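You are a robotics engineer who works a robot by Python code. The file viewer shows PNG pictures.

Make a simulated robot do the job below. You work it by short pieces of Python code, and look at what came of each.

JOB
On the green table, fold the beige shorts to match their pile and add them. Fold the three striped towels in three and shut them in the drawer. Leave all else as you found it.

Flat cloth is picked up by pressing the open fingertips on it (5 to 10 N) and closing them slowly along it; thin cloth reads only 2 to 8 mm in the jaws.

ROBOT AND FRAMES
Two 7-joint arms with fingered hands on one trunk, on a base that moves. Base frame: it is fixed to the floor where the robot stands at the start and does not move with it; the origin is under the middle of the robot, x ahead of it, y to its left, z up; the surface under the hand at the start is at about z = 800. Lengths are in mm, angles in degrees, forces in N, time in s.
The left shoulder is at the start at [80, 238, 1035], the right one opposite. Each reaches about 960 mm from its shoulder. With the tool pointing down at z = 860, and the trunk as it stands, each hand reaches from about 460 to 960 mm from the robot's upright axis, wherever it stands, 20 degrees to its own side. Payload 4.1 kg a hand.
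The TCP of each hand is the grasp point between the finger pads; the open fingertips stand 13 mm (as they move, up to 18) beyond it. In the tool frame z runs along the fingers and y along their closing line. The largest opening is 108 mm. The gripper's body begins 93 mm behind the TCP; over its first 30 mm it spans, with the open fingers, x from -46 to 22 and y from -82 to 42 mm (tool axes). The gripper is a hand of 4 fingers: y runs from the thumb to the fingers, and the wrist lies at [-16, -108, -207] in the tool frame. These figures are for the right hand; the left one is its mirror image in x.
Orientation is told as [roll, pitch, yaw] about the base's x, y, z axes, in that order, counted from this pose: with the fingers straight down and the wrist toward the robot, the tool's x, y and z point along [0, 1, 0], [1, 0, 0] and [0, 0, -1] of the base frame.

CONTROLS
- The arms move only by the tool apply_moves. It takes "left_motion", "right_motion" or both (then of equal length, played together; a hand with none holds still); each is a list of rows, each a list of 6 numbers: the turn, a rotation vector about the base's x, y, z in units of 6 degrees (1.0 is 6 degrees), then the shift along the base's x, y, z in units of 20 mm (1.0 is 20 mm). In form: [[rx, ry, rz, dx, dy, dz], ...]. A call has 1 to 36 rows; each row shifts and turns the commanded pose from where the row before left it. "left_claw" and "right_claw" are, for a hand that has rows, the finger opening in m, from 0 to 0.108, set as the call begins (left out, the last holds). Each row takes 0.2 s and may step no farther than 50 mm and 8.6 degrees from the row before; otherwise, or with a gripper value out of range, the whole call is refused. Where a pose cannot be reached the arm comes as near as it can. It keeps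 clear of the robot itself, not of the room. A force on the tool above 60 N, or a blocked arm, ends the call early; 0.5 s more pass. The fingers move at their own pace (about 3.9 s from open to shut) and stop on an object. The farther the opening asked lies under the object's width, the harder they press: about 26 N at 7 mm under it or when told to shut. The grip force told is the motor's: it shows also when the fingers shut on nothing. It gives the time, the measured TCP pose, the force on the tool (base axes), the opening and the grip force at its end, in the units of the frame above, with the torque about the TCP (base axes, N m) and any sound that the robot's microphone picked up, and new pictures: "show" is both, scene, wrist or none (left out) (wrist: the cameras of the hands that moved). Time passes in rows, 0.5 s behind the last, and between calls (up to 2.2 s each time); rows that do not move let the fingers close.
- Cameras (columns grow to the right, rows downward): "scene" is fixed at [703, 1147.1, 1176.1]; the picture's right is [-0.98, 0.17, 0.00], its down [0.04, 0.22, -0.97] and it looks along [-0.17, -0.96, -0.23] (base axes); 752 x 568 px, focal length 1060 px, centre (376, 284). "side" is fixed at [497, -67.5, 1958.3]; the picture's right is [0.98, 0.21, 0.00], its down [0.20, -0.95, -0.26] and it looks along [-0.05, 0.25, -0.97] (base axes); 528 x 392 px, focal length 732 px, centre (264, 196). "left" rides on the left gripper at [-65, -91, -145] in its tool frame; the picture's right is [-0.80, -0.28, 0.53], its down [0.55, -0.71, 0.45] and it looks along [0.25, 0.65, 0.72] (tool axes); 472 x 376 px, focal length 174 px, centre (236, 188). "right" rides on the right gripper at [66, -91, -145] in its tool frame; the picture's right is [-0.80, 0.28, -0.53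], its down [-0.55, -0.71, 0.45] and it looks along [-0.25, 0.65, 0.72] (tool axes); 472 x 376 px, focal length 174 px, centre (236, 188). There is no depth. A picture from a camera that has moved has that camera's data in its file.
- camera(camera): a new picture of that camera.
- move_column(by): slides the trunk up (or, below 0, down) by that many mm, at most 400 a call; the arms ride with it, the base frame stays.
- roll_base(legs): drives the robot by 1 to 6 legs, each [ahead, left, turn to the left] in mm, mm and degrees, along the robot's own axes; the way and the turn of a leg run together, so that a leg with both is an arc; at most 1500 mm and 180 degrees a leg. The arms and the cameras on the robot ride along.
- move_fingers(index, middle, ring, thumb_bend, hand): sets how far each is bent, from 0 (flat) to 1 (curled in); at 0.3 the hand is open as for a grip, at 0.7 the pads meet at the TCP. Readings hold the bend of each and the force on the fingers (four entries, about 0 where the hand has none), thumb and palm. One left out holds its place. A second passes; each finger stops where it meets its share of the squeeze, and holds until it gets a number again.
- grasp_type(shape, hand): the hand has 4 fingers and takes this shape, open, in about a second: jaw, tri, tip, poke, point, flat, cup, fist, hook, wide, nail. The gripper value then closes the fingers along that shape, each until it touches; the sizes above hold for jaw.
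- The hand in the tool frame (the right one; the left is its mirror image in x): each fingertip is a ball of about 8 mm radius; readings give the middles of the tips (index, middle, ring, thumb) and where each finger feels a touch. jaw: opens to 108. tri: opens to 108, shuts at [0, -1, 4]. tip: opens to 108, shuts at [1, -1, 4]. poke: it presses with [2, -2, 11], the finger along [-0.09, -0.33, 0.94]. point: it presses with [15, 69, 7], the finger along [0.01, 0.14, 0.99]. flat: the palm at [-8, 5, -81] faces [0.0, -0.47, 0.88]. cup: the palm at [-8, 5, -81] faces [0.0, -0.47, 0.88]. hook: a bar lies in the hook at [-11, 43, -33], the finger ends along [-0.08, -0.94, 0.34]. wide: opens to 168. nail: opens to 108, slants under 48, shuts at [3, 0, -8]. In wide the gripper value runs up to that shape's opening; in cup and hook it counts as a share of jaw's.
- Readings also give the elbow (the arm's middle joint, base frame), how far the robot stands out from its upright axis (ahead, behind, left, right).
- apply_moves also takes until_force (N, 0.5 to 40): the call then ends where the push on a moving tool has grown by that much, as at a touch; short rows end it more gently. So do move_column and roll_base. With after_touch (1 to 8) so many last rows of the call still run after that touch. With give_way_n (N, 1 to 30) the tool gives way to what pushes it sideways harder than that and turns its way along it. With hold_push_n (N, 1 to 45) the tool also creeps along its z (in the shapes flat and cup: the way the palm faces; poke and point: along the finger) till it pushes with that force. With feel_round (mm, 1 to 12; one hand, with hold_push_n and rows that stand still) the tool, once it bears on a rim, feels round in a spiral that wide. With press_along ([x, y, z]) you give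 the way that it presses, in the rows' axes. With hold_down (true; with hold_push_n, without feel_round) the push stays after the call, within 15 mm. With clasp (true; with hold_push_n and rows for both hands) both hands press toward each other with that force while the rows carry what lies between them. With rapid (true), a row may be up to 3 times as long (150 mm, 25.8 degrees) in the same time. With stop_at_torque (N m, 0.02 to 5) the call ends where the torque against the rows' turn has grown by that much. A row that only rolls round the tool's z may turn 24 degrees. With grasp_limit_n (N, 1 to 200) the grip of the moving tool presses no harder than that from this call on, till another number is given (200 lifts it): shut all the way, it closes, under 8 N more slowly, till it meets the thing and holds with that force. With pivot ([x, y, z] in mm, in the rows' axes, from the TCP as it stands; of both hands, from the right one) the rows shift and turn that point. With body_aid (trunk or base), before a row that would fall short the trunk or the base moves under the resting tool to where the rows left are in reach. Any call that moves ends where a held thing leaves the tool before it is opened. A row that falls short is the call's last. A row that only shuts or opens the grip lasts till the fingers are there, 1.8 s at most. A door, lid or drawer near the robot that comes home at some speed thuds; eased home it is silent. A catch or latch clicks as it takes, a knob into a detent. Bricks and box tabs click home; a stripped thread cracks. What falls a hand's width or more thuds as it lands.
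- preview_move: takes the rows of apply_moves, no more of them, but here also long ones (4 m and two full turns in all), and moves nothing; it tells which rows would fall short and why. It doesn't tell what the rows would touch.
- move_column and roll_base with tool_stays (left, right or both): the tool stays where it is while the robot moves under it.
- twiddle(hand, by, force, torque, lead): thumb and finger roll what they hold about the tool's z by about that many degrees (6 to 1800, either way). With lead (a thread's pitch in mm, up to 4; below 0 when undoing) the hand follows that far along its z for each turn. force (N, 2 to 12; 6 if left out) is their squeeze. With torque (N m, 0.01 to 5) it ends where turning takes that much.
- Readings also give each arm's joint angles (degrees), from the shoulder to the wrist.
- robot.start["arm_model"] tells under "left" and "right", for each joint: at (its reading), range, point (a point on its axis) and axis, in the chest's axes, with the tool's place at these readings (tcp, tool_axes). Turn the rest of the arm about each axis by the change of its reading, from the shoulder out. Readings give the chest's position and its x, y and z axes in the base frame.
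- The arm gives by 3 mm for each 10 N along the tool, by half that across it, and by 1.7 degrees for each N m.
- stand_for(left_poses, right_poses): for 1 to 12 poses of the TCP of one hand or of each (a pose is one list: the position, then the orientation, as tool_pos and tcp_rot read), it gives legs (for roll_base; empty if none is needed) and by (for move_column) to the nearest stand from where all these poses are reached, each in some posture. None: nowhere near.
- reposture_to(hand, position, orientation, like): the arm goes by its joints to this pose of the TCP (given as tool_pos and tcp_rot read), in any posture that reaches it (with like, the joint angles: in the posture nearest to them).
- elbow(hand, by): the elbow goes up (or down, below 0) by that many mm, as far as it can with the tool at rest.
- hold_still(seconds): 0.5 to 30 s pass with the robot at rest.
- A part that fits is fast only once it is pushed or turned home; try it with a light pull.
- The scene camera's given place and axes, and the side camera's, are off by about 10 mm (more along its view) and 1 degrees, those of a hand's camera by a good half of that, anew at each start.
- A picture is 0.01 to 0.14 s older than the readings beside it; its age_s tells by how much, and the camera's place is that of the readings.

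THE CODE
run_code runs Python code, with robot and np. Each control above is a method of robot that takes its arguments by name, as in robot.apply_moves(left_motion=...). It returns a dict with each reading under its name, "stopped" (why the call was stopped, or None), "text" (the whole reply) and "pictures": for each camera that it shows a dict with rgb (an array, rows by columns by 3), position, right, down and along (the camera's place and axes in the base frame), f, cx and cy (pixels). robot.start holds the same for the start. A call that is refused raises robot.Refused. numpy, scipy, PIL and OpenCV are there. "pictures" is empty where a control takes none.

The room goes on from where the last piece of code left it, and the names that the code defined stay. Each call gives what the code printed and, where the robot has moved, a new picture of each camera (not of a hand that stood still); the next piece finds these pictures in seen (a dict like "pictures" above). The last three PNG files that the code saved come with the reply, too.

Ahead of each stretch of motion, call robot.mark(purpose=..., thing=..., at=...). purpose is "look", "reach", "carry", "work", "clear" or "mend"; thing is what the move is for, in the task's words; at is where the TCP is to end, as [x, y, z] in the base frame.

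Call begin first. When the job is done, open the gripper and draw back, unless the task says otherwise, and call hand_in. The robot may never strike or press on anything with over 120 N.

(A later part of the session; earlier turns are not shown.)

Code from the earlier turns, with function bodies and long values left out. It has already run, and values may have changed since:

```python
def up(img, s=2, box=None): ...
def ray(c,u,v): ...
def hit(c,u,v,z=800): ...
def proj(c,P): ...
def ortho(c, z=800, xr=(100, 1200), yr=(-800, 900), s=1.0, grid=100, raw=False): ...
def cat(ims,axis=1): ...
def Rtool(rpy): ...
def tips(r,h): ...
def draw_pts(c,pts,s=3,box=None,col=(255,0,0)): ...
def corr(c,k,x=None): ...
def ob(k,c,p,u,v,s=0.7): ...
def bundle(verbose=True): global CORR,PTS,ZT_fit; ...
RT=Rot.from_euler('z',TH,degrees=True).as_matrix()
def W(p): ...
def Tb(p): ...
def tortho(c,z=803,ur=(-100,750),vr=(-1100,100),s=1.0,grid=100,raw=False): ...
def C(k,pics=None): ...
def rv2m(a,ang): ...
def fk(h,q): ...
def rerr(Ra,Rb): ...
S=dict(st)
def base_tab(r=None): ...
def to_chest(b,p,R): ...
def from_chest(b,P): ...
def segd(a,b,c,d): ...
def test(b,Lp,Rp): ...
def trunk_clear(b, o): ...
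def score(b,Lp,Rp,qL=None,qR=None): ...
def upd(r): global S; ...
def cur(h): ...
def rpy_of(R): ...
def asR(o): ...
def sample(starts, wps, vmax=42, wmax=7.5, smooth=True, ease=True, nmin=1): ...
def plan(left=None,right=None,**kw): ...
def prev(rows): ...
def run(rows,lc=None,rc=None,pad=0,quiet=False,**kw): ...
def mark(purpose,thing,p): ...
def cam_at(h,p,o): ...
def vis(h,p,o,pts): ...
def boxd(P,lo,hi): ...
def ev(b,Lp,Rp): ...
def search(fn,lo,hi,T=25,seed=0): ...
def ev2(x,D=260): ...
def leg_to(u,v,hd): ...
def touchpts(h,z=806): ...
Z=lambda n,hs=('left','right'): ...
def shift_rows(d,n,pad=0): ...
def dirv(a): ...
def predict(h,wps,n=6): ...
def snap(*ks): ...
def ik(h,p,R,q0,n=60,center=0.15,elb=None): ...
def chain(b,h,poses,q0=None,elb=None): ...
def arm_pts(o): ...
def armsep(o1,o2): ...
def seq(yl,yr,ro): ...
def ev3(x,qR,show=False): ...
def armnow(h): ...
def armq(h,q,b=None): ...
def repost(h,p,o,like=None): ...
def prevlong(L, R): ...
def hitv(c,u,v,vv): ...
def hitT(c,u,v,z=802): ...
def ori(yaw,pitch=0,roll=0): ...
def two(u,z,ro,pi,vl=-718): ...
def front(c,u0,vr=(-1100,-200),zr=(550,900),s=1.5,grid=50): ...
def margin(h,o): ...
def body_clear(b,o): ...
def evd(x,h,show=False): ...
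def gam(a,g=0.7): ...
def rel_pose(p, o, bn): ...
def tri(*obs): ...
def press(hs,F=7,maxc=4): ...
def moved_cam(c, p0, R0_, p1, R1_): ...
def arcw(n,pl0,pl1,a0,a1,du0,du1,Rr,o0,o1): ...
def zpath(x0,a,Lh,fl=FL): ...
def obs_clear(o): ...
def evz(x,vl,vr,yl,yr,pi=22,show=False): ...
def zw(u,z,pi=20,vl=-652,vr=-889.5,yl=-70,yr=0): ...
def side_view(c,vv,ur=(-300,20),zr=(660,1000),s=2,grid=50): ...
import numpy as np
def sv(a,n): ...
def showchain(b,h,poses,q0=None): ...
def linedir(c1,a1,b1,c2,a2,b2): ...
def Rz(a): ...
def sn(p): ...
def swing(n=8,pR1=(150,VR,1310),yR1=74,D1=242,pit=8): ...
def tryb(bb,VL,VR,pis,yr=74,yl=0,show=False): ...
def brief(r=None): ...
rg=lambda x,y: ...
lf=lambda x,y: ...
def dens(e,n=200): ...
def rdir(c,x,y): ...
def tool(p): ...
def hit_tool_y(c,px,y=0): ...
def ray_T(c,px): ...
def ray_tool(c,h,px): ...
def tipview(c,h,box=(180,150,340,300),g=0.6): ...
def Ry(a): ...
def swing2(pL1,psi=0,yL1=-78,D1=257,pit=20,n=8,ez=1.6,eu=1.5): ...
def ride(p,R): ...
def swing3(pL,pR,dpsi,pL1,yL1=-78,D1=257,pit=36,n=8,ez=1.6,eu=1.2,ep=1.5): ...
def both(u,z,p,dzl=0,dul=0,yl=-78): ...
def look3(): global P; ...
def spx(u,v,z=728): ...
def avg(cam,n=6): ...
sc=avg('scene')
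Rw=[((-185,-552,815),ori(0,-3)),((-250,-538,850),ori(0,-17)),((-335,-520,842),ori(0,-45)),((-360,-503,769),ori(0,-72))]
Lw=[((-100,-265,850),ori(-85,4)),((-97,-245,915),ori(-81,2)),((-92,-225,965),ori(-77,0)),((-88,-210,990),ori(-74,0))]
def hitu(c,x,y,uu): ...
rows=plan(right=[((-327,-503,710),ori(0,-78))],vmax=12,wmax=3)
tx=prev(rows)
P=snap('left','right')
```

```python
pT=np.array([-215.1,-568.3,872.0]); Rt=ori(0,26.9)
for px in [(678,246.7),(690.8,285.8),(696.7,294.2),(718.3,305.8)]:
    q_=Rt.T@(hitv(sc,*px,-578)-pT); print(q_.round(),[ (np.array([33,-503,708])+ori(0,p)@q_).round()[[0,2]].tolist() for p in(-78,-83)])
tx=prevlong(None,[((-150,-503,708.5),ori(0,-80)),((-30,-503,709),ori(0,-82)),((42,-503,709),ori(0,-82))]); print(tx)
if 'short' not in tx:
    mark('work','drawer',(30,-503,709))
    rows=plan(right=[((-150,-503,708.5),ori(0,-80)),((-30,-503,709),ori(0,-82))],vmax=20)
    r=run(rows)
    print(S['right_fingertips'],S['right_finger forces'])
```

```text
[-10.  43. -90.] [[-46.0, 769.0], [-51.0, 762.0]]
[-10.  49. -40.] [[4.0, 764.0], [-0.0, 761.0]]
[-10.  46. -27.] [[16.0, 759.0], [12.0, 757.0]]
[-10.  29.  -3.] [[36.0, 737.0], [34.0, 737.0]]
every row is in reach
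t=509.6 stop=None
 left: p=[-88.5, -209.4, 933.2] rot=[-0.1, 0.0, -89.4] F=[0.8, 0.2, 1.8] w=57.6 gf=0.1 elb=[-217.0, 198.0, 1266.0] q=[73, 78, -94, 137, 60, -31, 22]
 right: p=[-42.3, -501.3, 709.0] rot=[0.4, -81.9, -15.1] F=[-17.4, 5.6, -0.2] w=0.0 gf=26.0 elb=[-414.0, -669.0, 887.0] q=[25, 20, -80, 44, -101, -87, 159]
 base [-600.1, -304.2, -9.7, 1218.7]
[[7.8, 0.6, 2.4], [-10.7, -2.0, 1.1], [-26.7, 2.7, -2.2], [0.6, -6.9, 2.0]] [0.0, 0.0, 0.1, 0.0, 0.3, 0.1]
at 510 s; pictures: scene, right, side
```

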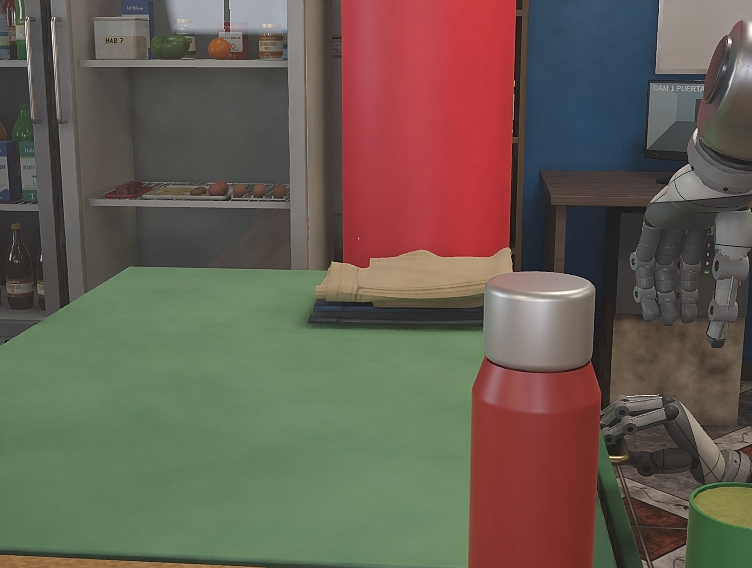

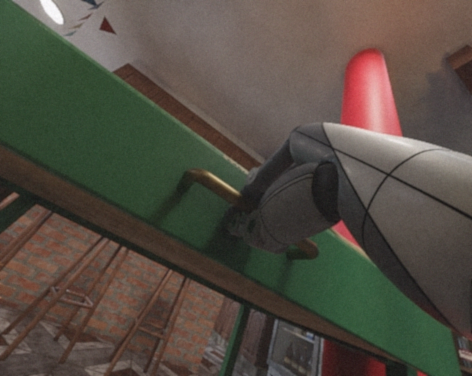

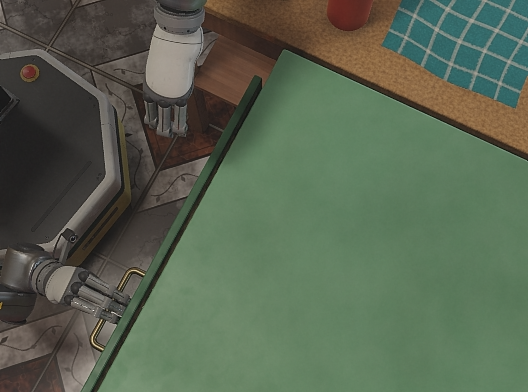

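```python
s_=snap('scene')['scene']; print([hitv(s_,*px,-505).round() for px in[(620,401),(640,395),(660,396),(675,399)]])
rows={'right':np.array([np.r_[0,0,0,RT@np.array([5.,0,0])/20]]*19)}
tx=prev(rows); print(tx[:400])
```

```text
[array([ -67., -505.,  761.]), array([ -89., -505.,  769.]), array([-112., -505.,  769.]), array([-130., -505.,  766.])]
right hand would fall short: row 18 (row 18: joint 7 at its end (1 is at the shoulder); short by 7.0 mm and 0.0 degrees; another posture of the arm reaches the last pose; with body_aid the robot looks for a place from which the rows are in reach)
right fingertips at the last pose, as now bent (base frame): [[350.0, -9.0, 711.0], [344.0, -26.0, 709.0], [337.0, -41.0, 714.0], [347.0, -14.0, 704.0]]
at 510 s; pictures: scene, side
```

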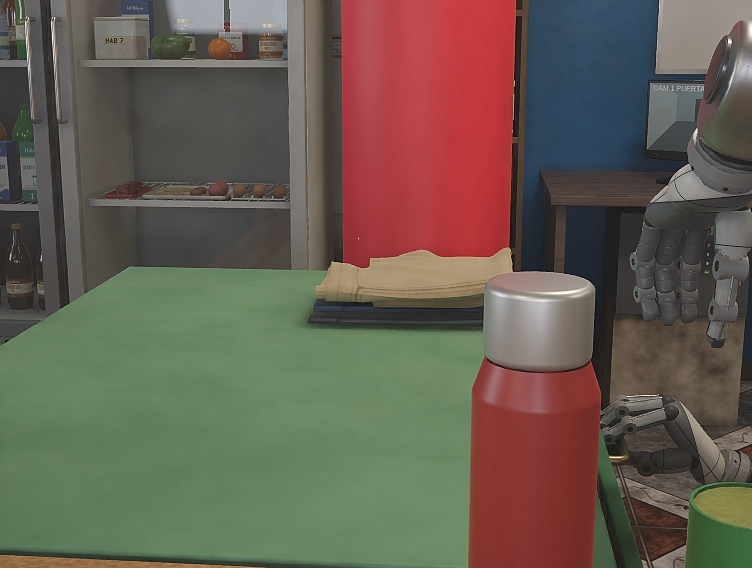

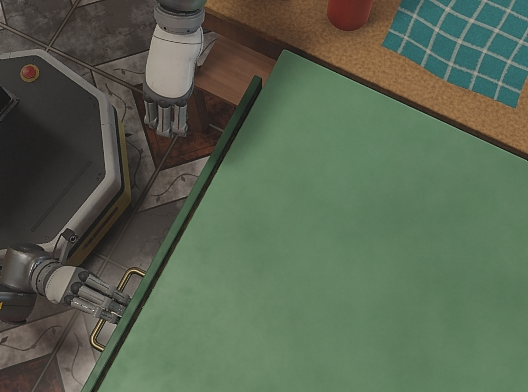

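```python
mark('work','drawer',(33,-503,709))
rows={'right':np.array([np.r_[0,0,0,RT@np.array([5.,0,-0.1])/20]]*17)}
r=run(rows,until_force=11)
print(r['text'][:600]); print(S['right_fingertips'],S['right_finger forces'])
P=snap('right','side','left'); sv(up(P['right']['rgb'],2),'a.png'); sv(up(P['left']['rgb'],2),'b.png')
```

```text
t=512.3 stop=stopped in row 10 (right hand): the held thing left the tool; the commanded pose is now the measured one
 left: p=[-87.3, -209.5, 932.7] rot=[-0.2, 0.1, -89.4] F=[0.6, 1.3, 0.3] w=57.6 gf=0.0 elb=[-217.0, 199.0, 1266.0] q=[73, 78, -94, 137, 60, -31, 22]
 right: p=[2.9, -501.3, 707.5] rot=[0.3, -82.4, -14.7] F=[-4.7, 1.3, 0.7] w=0.0 gf=26.0 elb=[-386.0, -638.0, 891.0] q=[29, 15, -79, 33, -101, -86, 166]
 base [-599.8, -304.2, -9.7, 1218.7]
 ! stopped in row 10 (right hand): the held thing left the tool; the commanded pose is now the measured one
clock: 512.3
left_tool_pos: [281.2, 305.9, 932.7]
left_tcp_rot: [-0.2, 0.1, -89.4]
left_wrist_force: [0.6, 1.3, 0.3]
left_wrist_torque: [-0.26, 0.09, 0.01]
left_grip_width: 57.6
left_finger_force: 0.0
left_shape: jaw
left_bend: [0.48, 0.48, 0.48, 0.49]
left_finger forces: [0.0, 0.0, 0.0, 0.1, 0.1, 0.0]
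left_fingertips: [[-9.4, 36.8, 4.3], [9.3, 37.4, 4.2], [27.9, 38.1, 0.5], [3.7, -38.0, 3.3]]
left_joint angles: [72.7, 78.3, -94.0, 137.3, 59.7, -31.0, 22.2]
left_elbow: [263.0, 734.0, 1266.0]
right_tool_pos: [291.8, 0.7, 707.5]
right_tcp_rot: [0.3, -82.4, -14.7]
right_wrist_force: [-4.7, 1.3, 0
[[8.4, 2.8, 2.9], [-10.2, -1.9, 1.4], [-26.7, 2.7, -2.2], [2.0, -5.3, 0.5]] [0.0, 0.1, 0.1, 0.0, 0.8, 0.0]
at 512 s; pictures: scene, right, side, a.png, b.png
```

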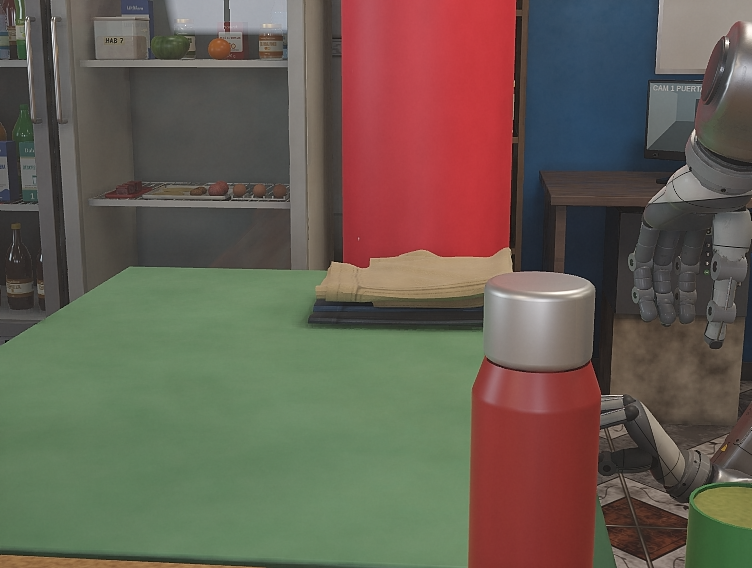

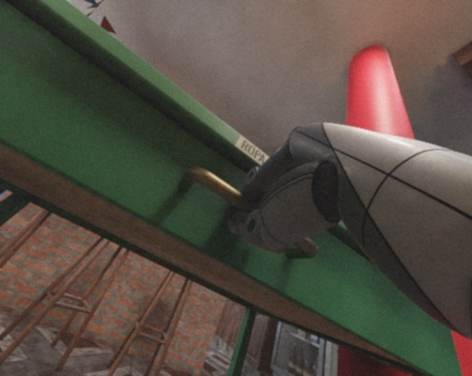

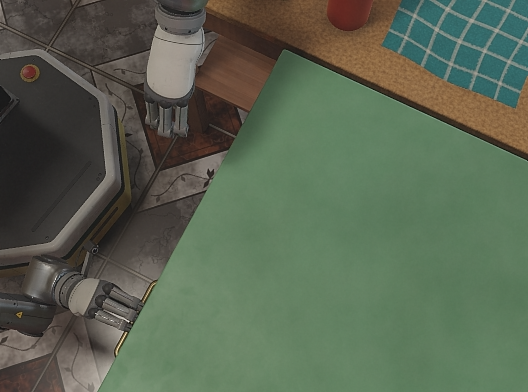

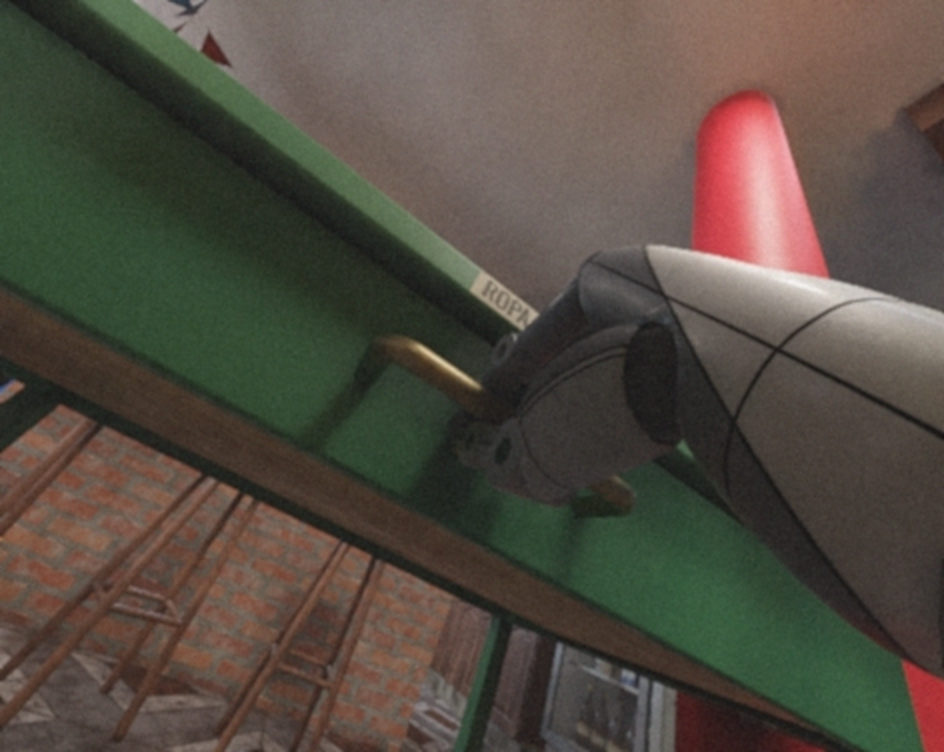

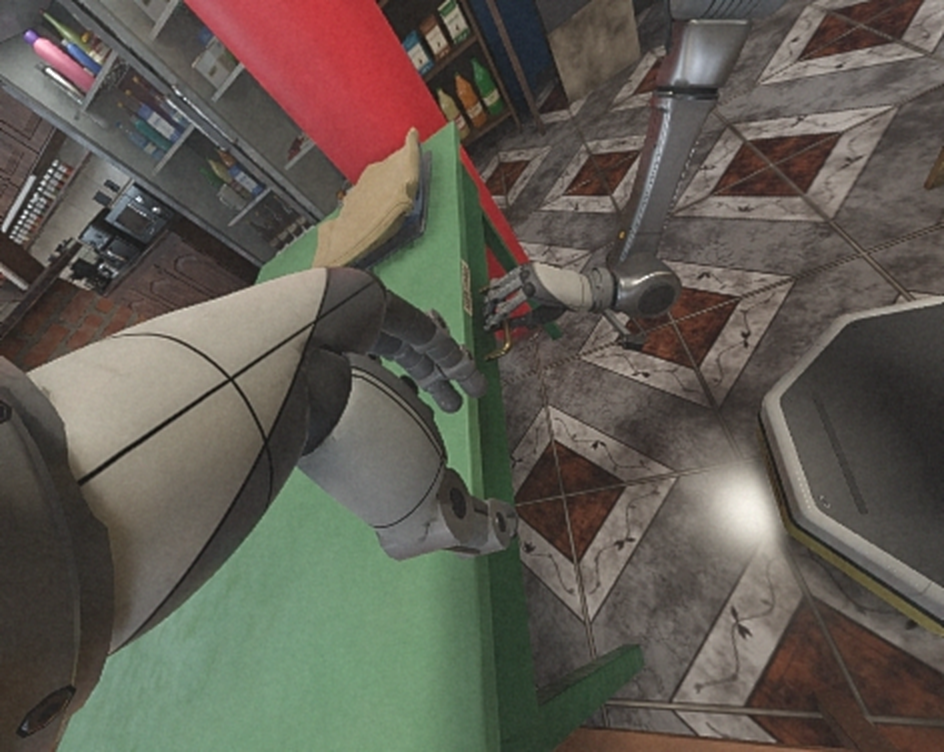

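```python
rows={'right':np.array([np.r_[0,0,0,RT@np.array([4.,0,0])/20]]*13)}
print(prev(rows)[:200])
mark('work','drawer',(33,-502,708))
r=run(rows,until_force=24)
print(S['right_fingertips'],S['right_finger forces'],[l for l in r['text'].split('\n') if 'sound' in l or 'heard' in l])
P=snap('right','side','left'); sv(up(P['right']['rgb'],2),'a.png'); sv(up(P['left']['rgb'],6,(200,90,320,230)),'b.png')
```

```text
right hand would fall short: row 11 (row 11: joint 7 at its end (1 is at the shoulder); short by 6.0 mm and 0.0 degrees; another posture of the arm reaches the last pose; with body_aid the robot looks
t=515.2 stop=stopped in row 12 (right hand): the force on the tool changed by as much as was asked; the commanded pose now lies on the row's line, as far along as the tool got
 left: p=[-88.0, -209.7, 933.2] rot=[-0.1, 0.0, -89.4] F=[-0.9, -0.2, 0.5] w=57.6 gf=0.1 elb=[-217.0, 199.0, 1266.0] q=[73, 78, -94, 137, 60, -31, 22]
 right: p=[31.0, -500.4, 706.4] rot=[-0.3, -82.4, -14.1] F=[-7.7, -1.0, -0.6] w=0.0 gf=26.2 elb=[-359.0, -607.0, 900.0] q=[33, 10, -89, 22, -90, -88, 171]
 base [-599.8, -304.2, -9.7, 1218.7]
 ! right hand out of reach, approached as far as the arm can: row 11 (row 11: joint 7 at its end (1 is at the shoulder); short by 6.0 mm and 0.0 degrees)
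 ! heard: thud
[[9.7, 2.9, 4.2], [-10.8, -3.5, 0.9], [-26.7, 2.7, -2.2], [2.4, -3.1, 2.5]] [1.5, 0.1, 0.0, 0.1, 1.9, 0.1] ['heard: thud']
at 515 s; pictures: scene, right, side, a.png, b.png
```

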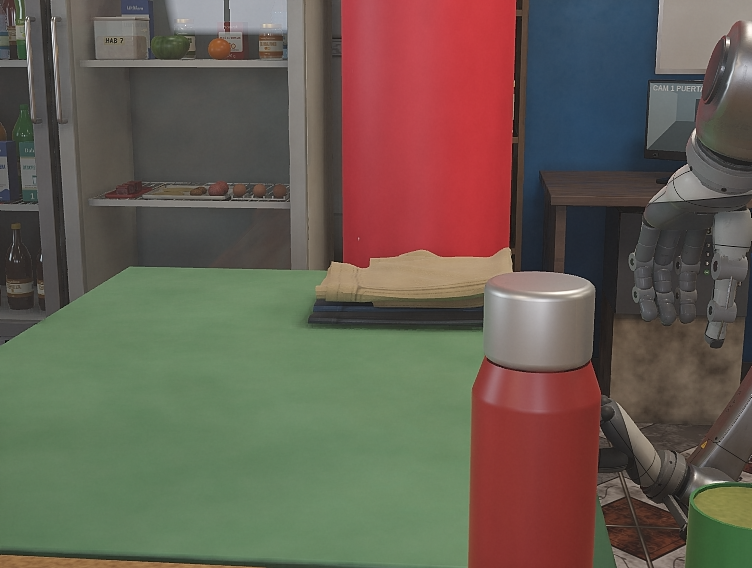

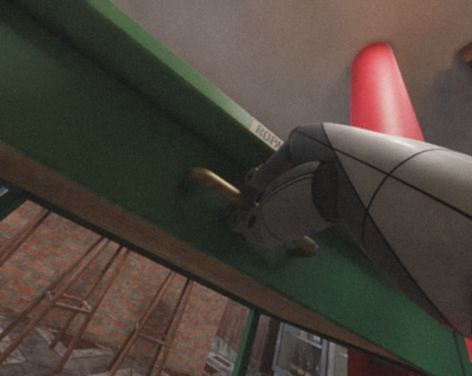

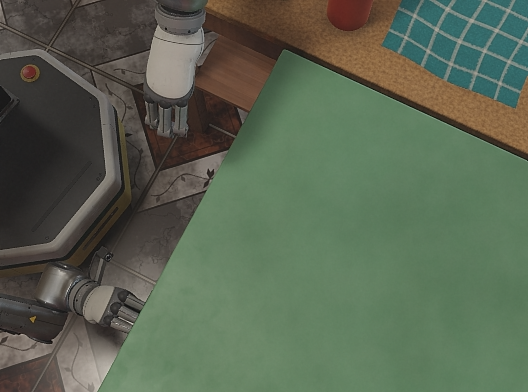

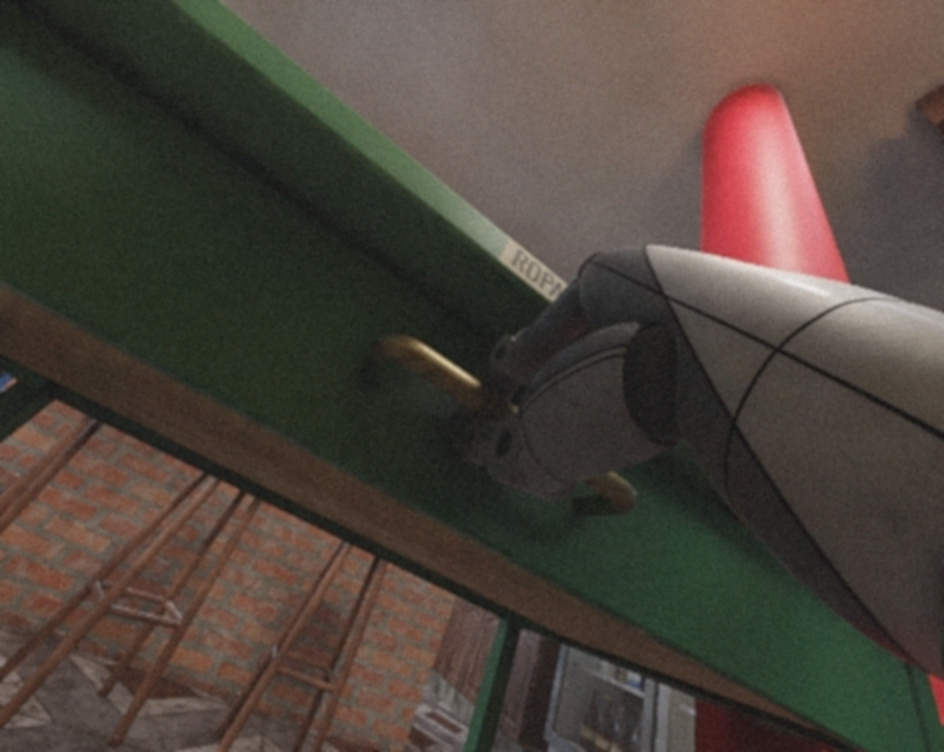

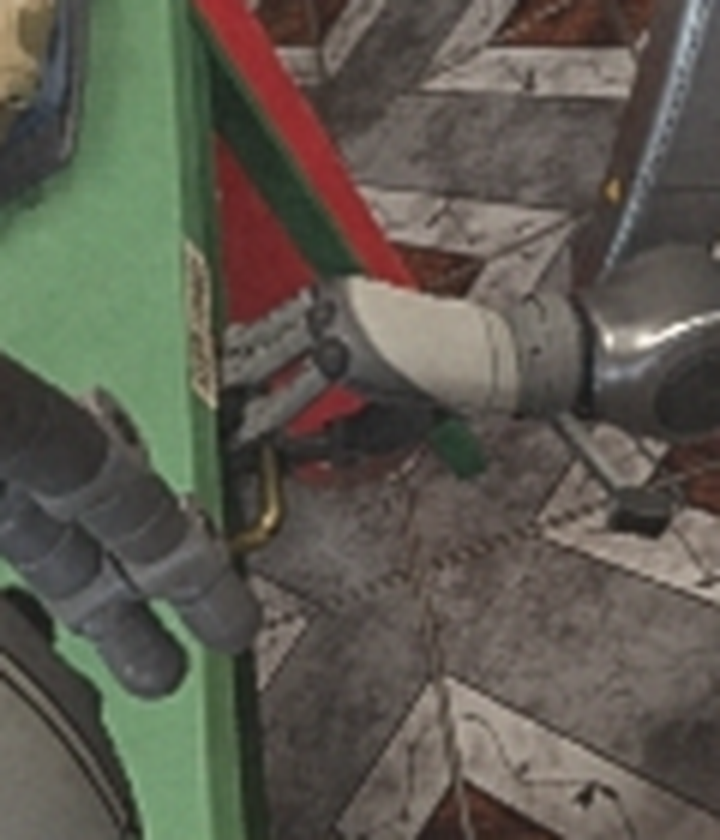

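```python
print('handle',tri((P['right'],198,172),(P['left'],245.3,178.3)))
mark('clear','drawer',(-120,-510,715))
r=run(plan(right=[((23,-501,708.5),None)],nmin=6,ease=False),rc=28,quiet=True); print(S['right_grip_width'],S['right_wrist_force'],S['right_finger forces'],r['stopped'])
if S['right_grip_width']>22:
    r=run(plan(right=[((-25,-502,710),ori(0,-81)),((-120,-510,716),ori(0,-74))],vmax=20))
P=snap('right','side','left','scene'); sv(up(P['right']['rgb'],2),'a.png'); sv(up(P['left']['rgb'],6,(200,90,320,230)),'b.png')
```

```text
handle (array([   8.2, -442.5,  710.6]), [0.3, 0.3])
27.2 [0.6, 0.8, 0.0] [0.0, 0.0, 0.0, 0.0, 0.0, 0.0] None
t=519.7 stop=None
 left: p=[-87.9, -209.6, 932.9] rot=[-0.2, 0.1, -89.4] F=[-1.0, -0.3, 0.1] w=57.6 gf=0.1 elb=[-217.0, 199.0, 1266.0] q=[73, 78, -94, 137, 60, -31, 22]
 right: p=[-119.8, -509.9, 717.0] rot=[-0.4, -73.8, -14.7] F=[0.2, 0.7, -1.2] w=27.4 gf=0.1 elb=[-447.0, -740.0, 907.0] q=[23, 32, -91, 68, -91, -89, 146]
 base [-600.0, -304.2, -9.7, 1218.7]
at 520 s; pictures: scene, right, side, a.png, b.png
```

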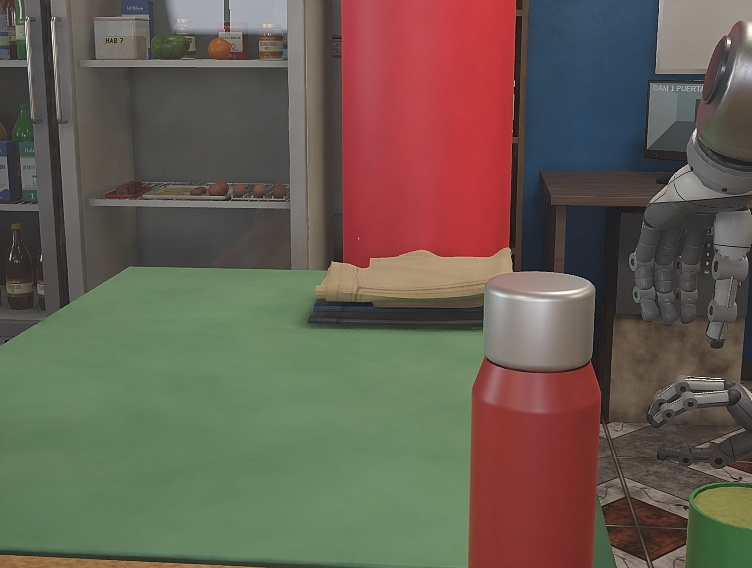

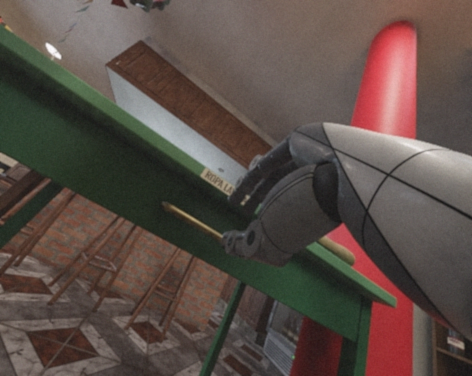

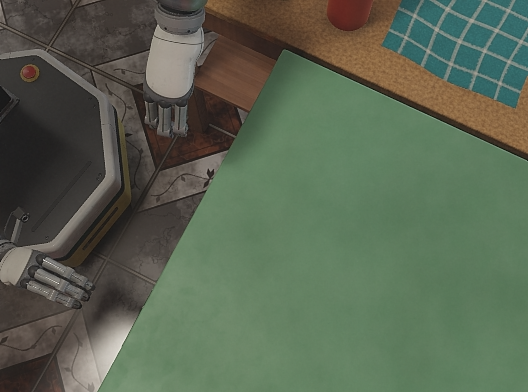

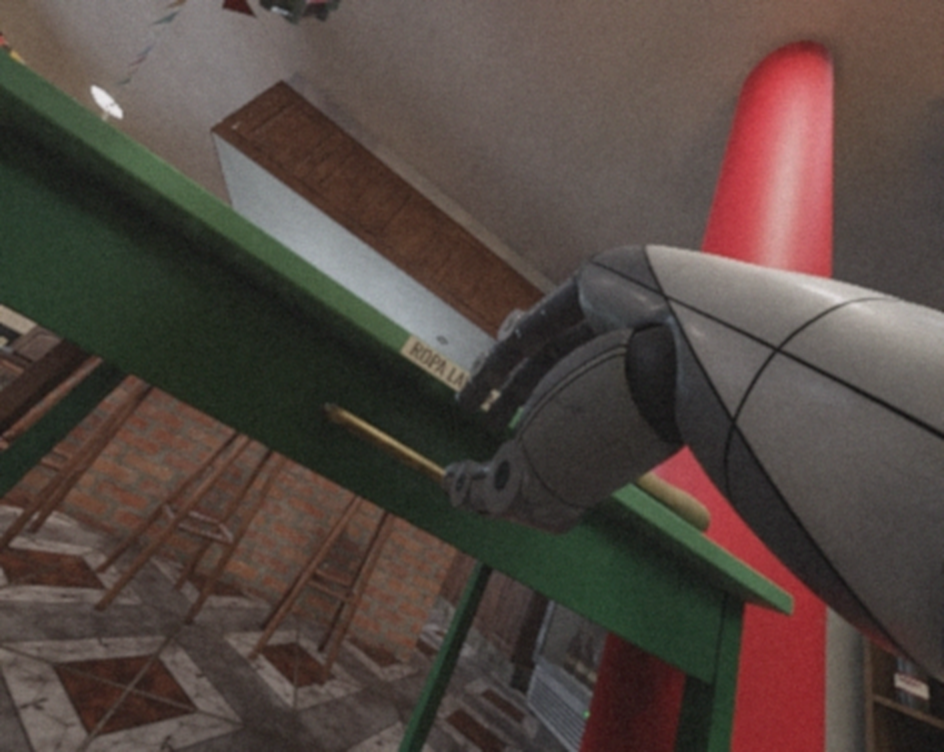

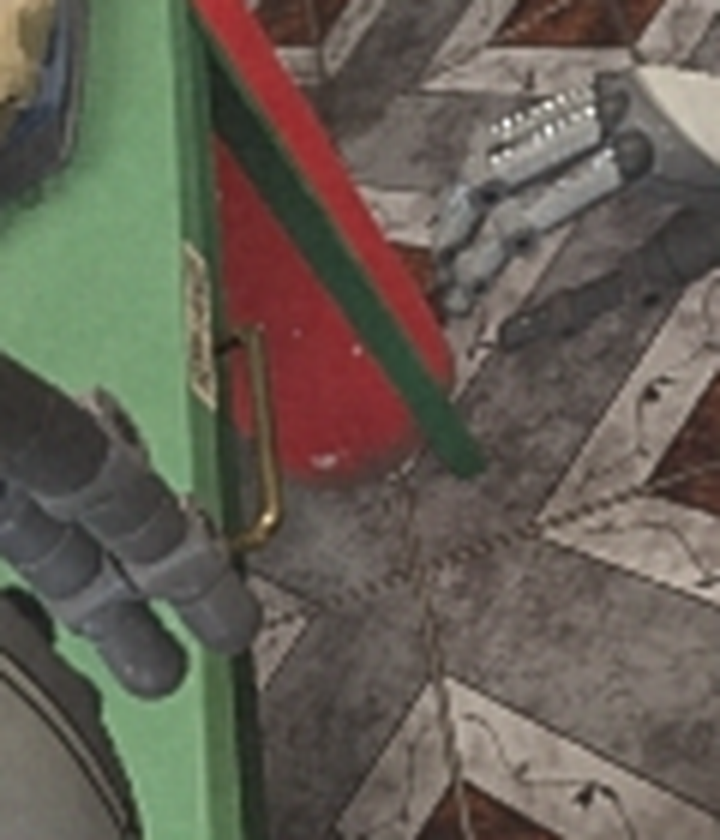

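```python
mark('clear','drawer',(-190,-520,735))
r=run(plan(right=[((-190,-520,735),ori(0,-66))],vmax=14,nmin=7),rc=70)
P=snap('scene','side','left','right')
st=robot.start['pictures']
sv(np.hstack([st['scene']['rgb'],P['scene']['rgb']]),'a.png'); sv(np.hstack([st['side']['rgb'],P['side']['rgb']]),'b.png')
sv(up(avg('scene')['rgb'],5,(290,230,530,345)),'c.png')
```

```text
t=521.6 stop=None
 left: p=[-88.0, -209.7, 932.8] rot=[-0.2, 0.1, -89.4] F=[-0.5, -0.6, 0.3] w=57.6 gf=0.1 elb=[-217.0, 198.0, 1266.0] q=[73, 78, -94, 137, 60, -31, 22]
 right: p=[-190.0, -520.1, 734.8] rot=[0.0, -66.3, -15.4] F=[0.0, 0.2, -1.1] w=72.0 gf=0.1 elb=[-488.0, -788.0, 927.0] q=[19, 40, -94, 86, -89, -88, 136]
 base [-600.0, -304.2, -9.7, 1218.5]
at 522 s; pictures: scene, right, side, a.png, b.png, c.png
```

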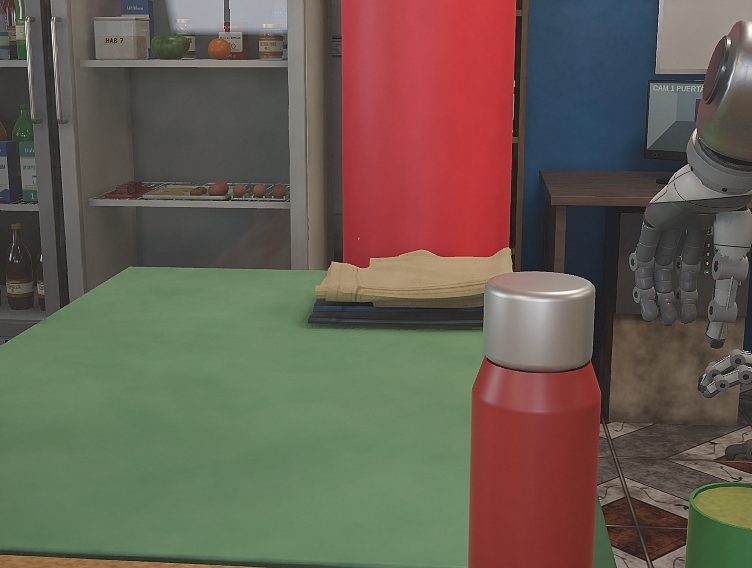

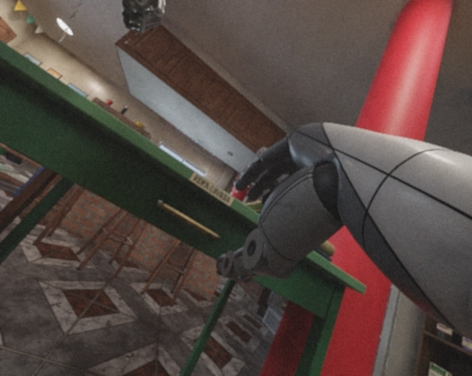

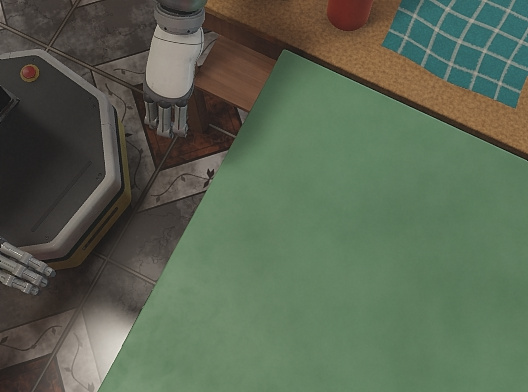

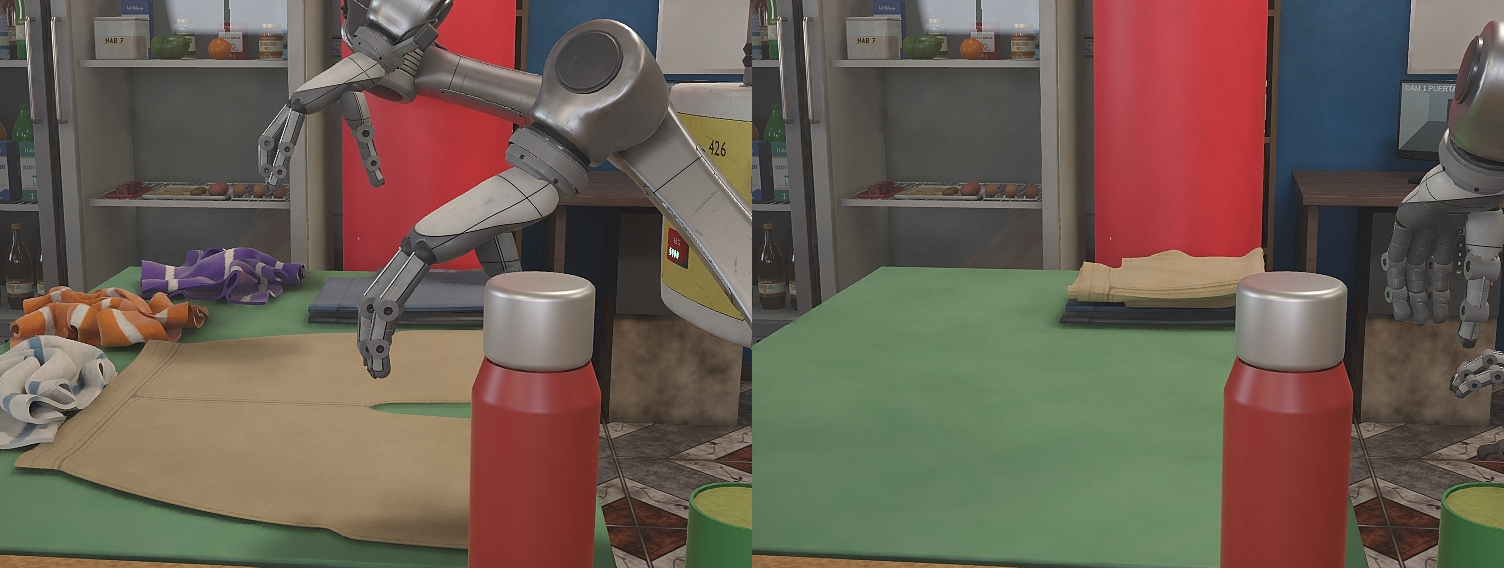

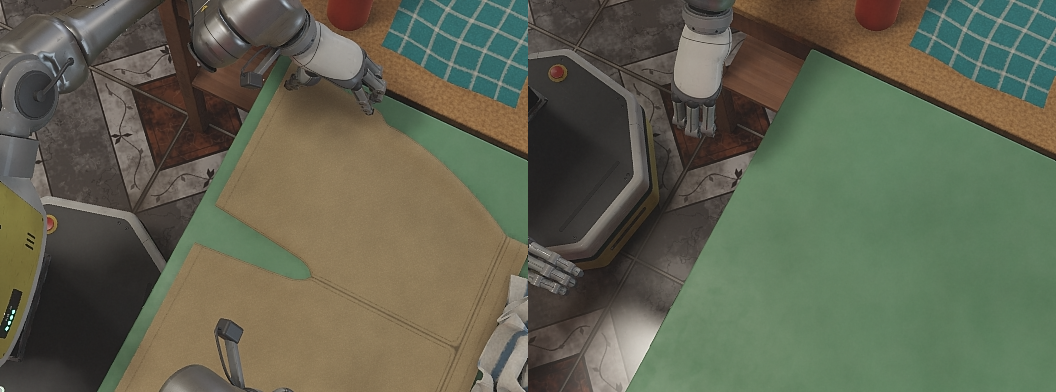

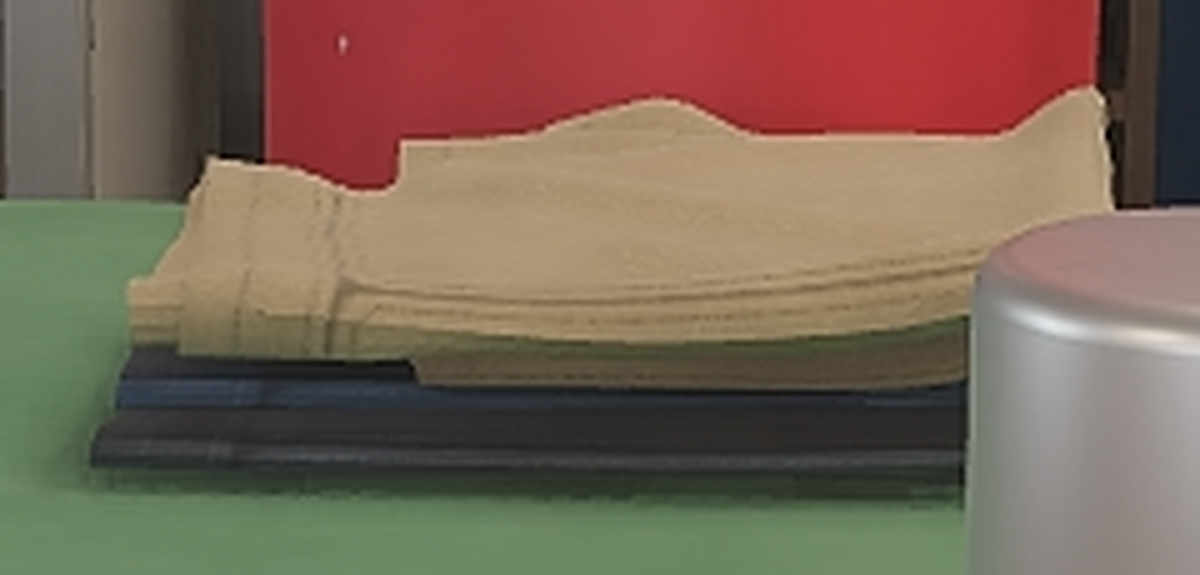

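```python
sc=avg('scene',3)
for nm,(x,y),vv in [('beige waist',(130,300),-665),('beige waist2',(180,345),-655),('leg hem',(417,378),-680),('blue',(120,395),-660),('black',(92,445),-655),('beige fold far',(1105,100),-955)]:
    print(nm,hitv(sc,290+x/5,230+y/5,vv).round())
cl=avg('left',4); sv(up(cl['rgb'],7,(140,50,250,150)),'a.png')
print(tri((P['right'],161,203.5),(cl,245.3,178.3)))
```

```text
beige waist [ 317. -665.  850.]
beige waist2 [ 302. -655.  840.]
leg hem [ 241. -680.  827.]
blue [ 319. -660.  825.]
black [ 326. -655.  812.]
beige fold far [  50. -955.  855.]
(array([   7.8, -443.3,  711.7]), [1.3, 1.3])
at 522 s; pictures: a.png
```

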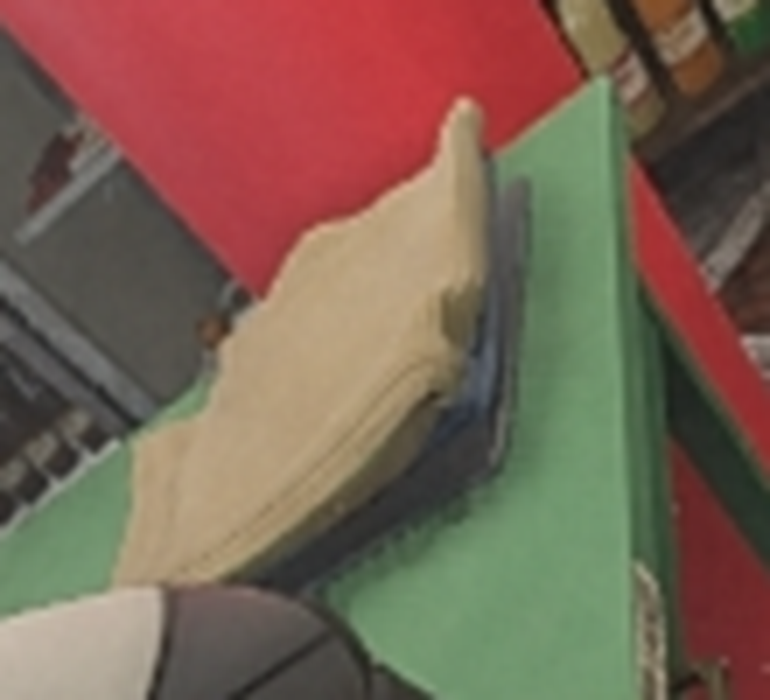

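```python
sv(up(gam(st['scene']['rgb'],0.6),6,(295,255,505,340)),'a.png')
cands={}
for k in ['P0','P1','P3','P4','P5','P6','P7','P8','P9','Pold','Ph']:
    d=globals()[k]
    for cam in d:
        c=d[cam]
        if isinstance(c,dict) and 'rgb' in c and cam in('left','right'):
            q=proj(c,W(np.array([[55,-655,830],[323,-655,830],[55,-965,830],[323,-965,830]],float)))
            ok=((q[:,0]>0)&(q[:,0]<472)&(q[:,1]>0)&(q[:,1]<376)&(q[:,2]>0)).sum()
            print(k,cam,ok,Tb(c['position']).round())
print(list(st.keys()))
sv(up(st['right']['rgb'],2),'b.png')
```

```text
P0 left 4 [ 206. -399. 1516.]
P0 right 1 [  86. -782. 1242.]
P1 left 4 [ 292. -399. 1510.]
P1 right 1 [ 203. -768. 1193.]
P3 right 4 [-178. -818. 1007.]
P3 left 4 [-197. -670.  994.]
P4 right 4 [-395. -644. 1007.]
P4 left 4 [-416. -496.  994.]
P5 right 4 [-228. -447.  651.]
P5 left 2 [-265. -296. 1083.]
P6 right 1 [ 319. -376. 1083.]
P6 left 0 [ 337. -255. 1078.]
P7 right 2 [ 101. -577. 1202.]
P7 left 1 [ 226. -299. 1454.]
P8 right 1 [ 199. -623. 1195.]
P8 left 4 [ 243. -173. 1483.]
P9 right 2 [ 158. -420. 1478.]
P9 left 4 [ 163. -154. 1468.]
Pold left 4 [-176. -538. 1080.]
Pold right 4 [-179. -768. 1074.]
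Ph left 1 [-205. -362. 1464.]
Ph right 2 [-206. -613. 1455.]
['scene', 'right', 'left', 'side']
at 522 s; pictures: a.png, b.png
```

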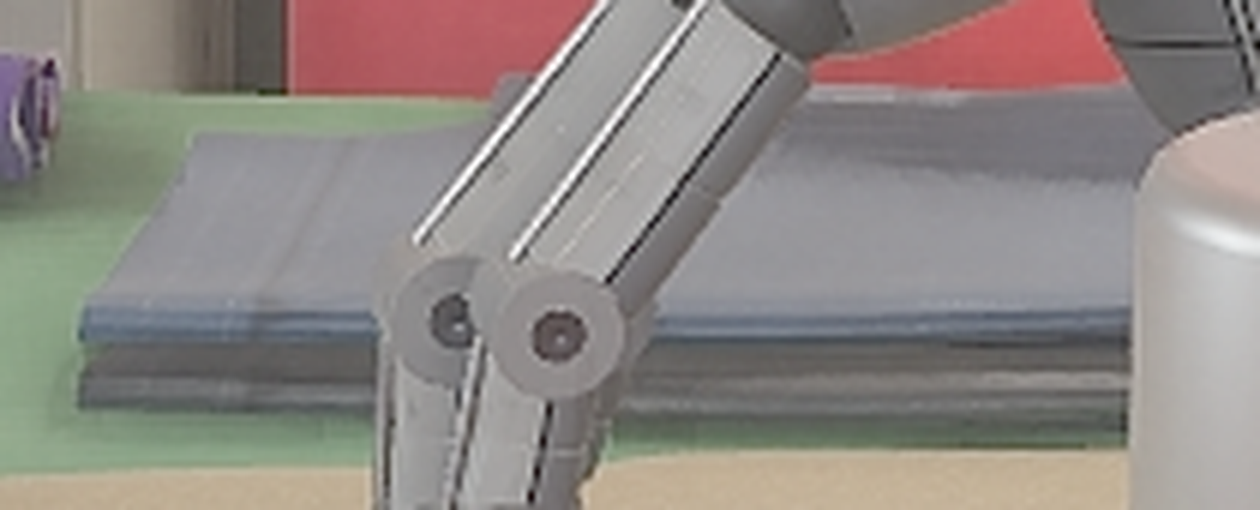

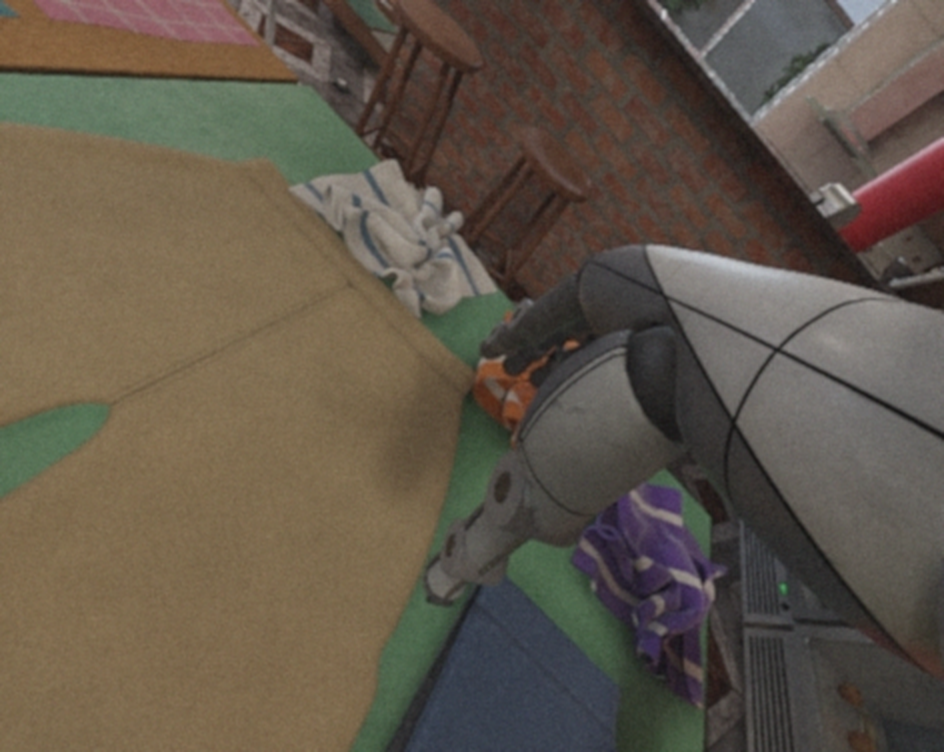

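Request:
hand_in()

```text
Handed in.
```

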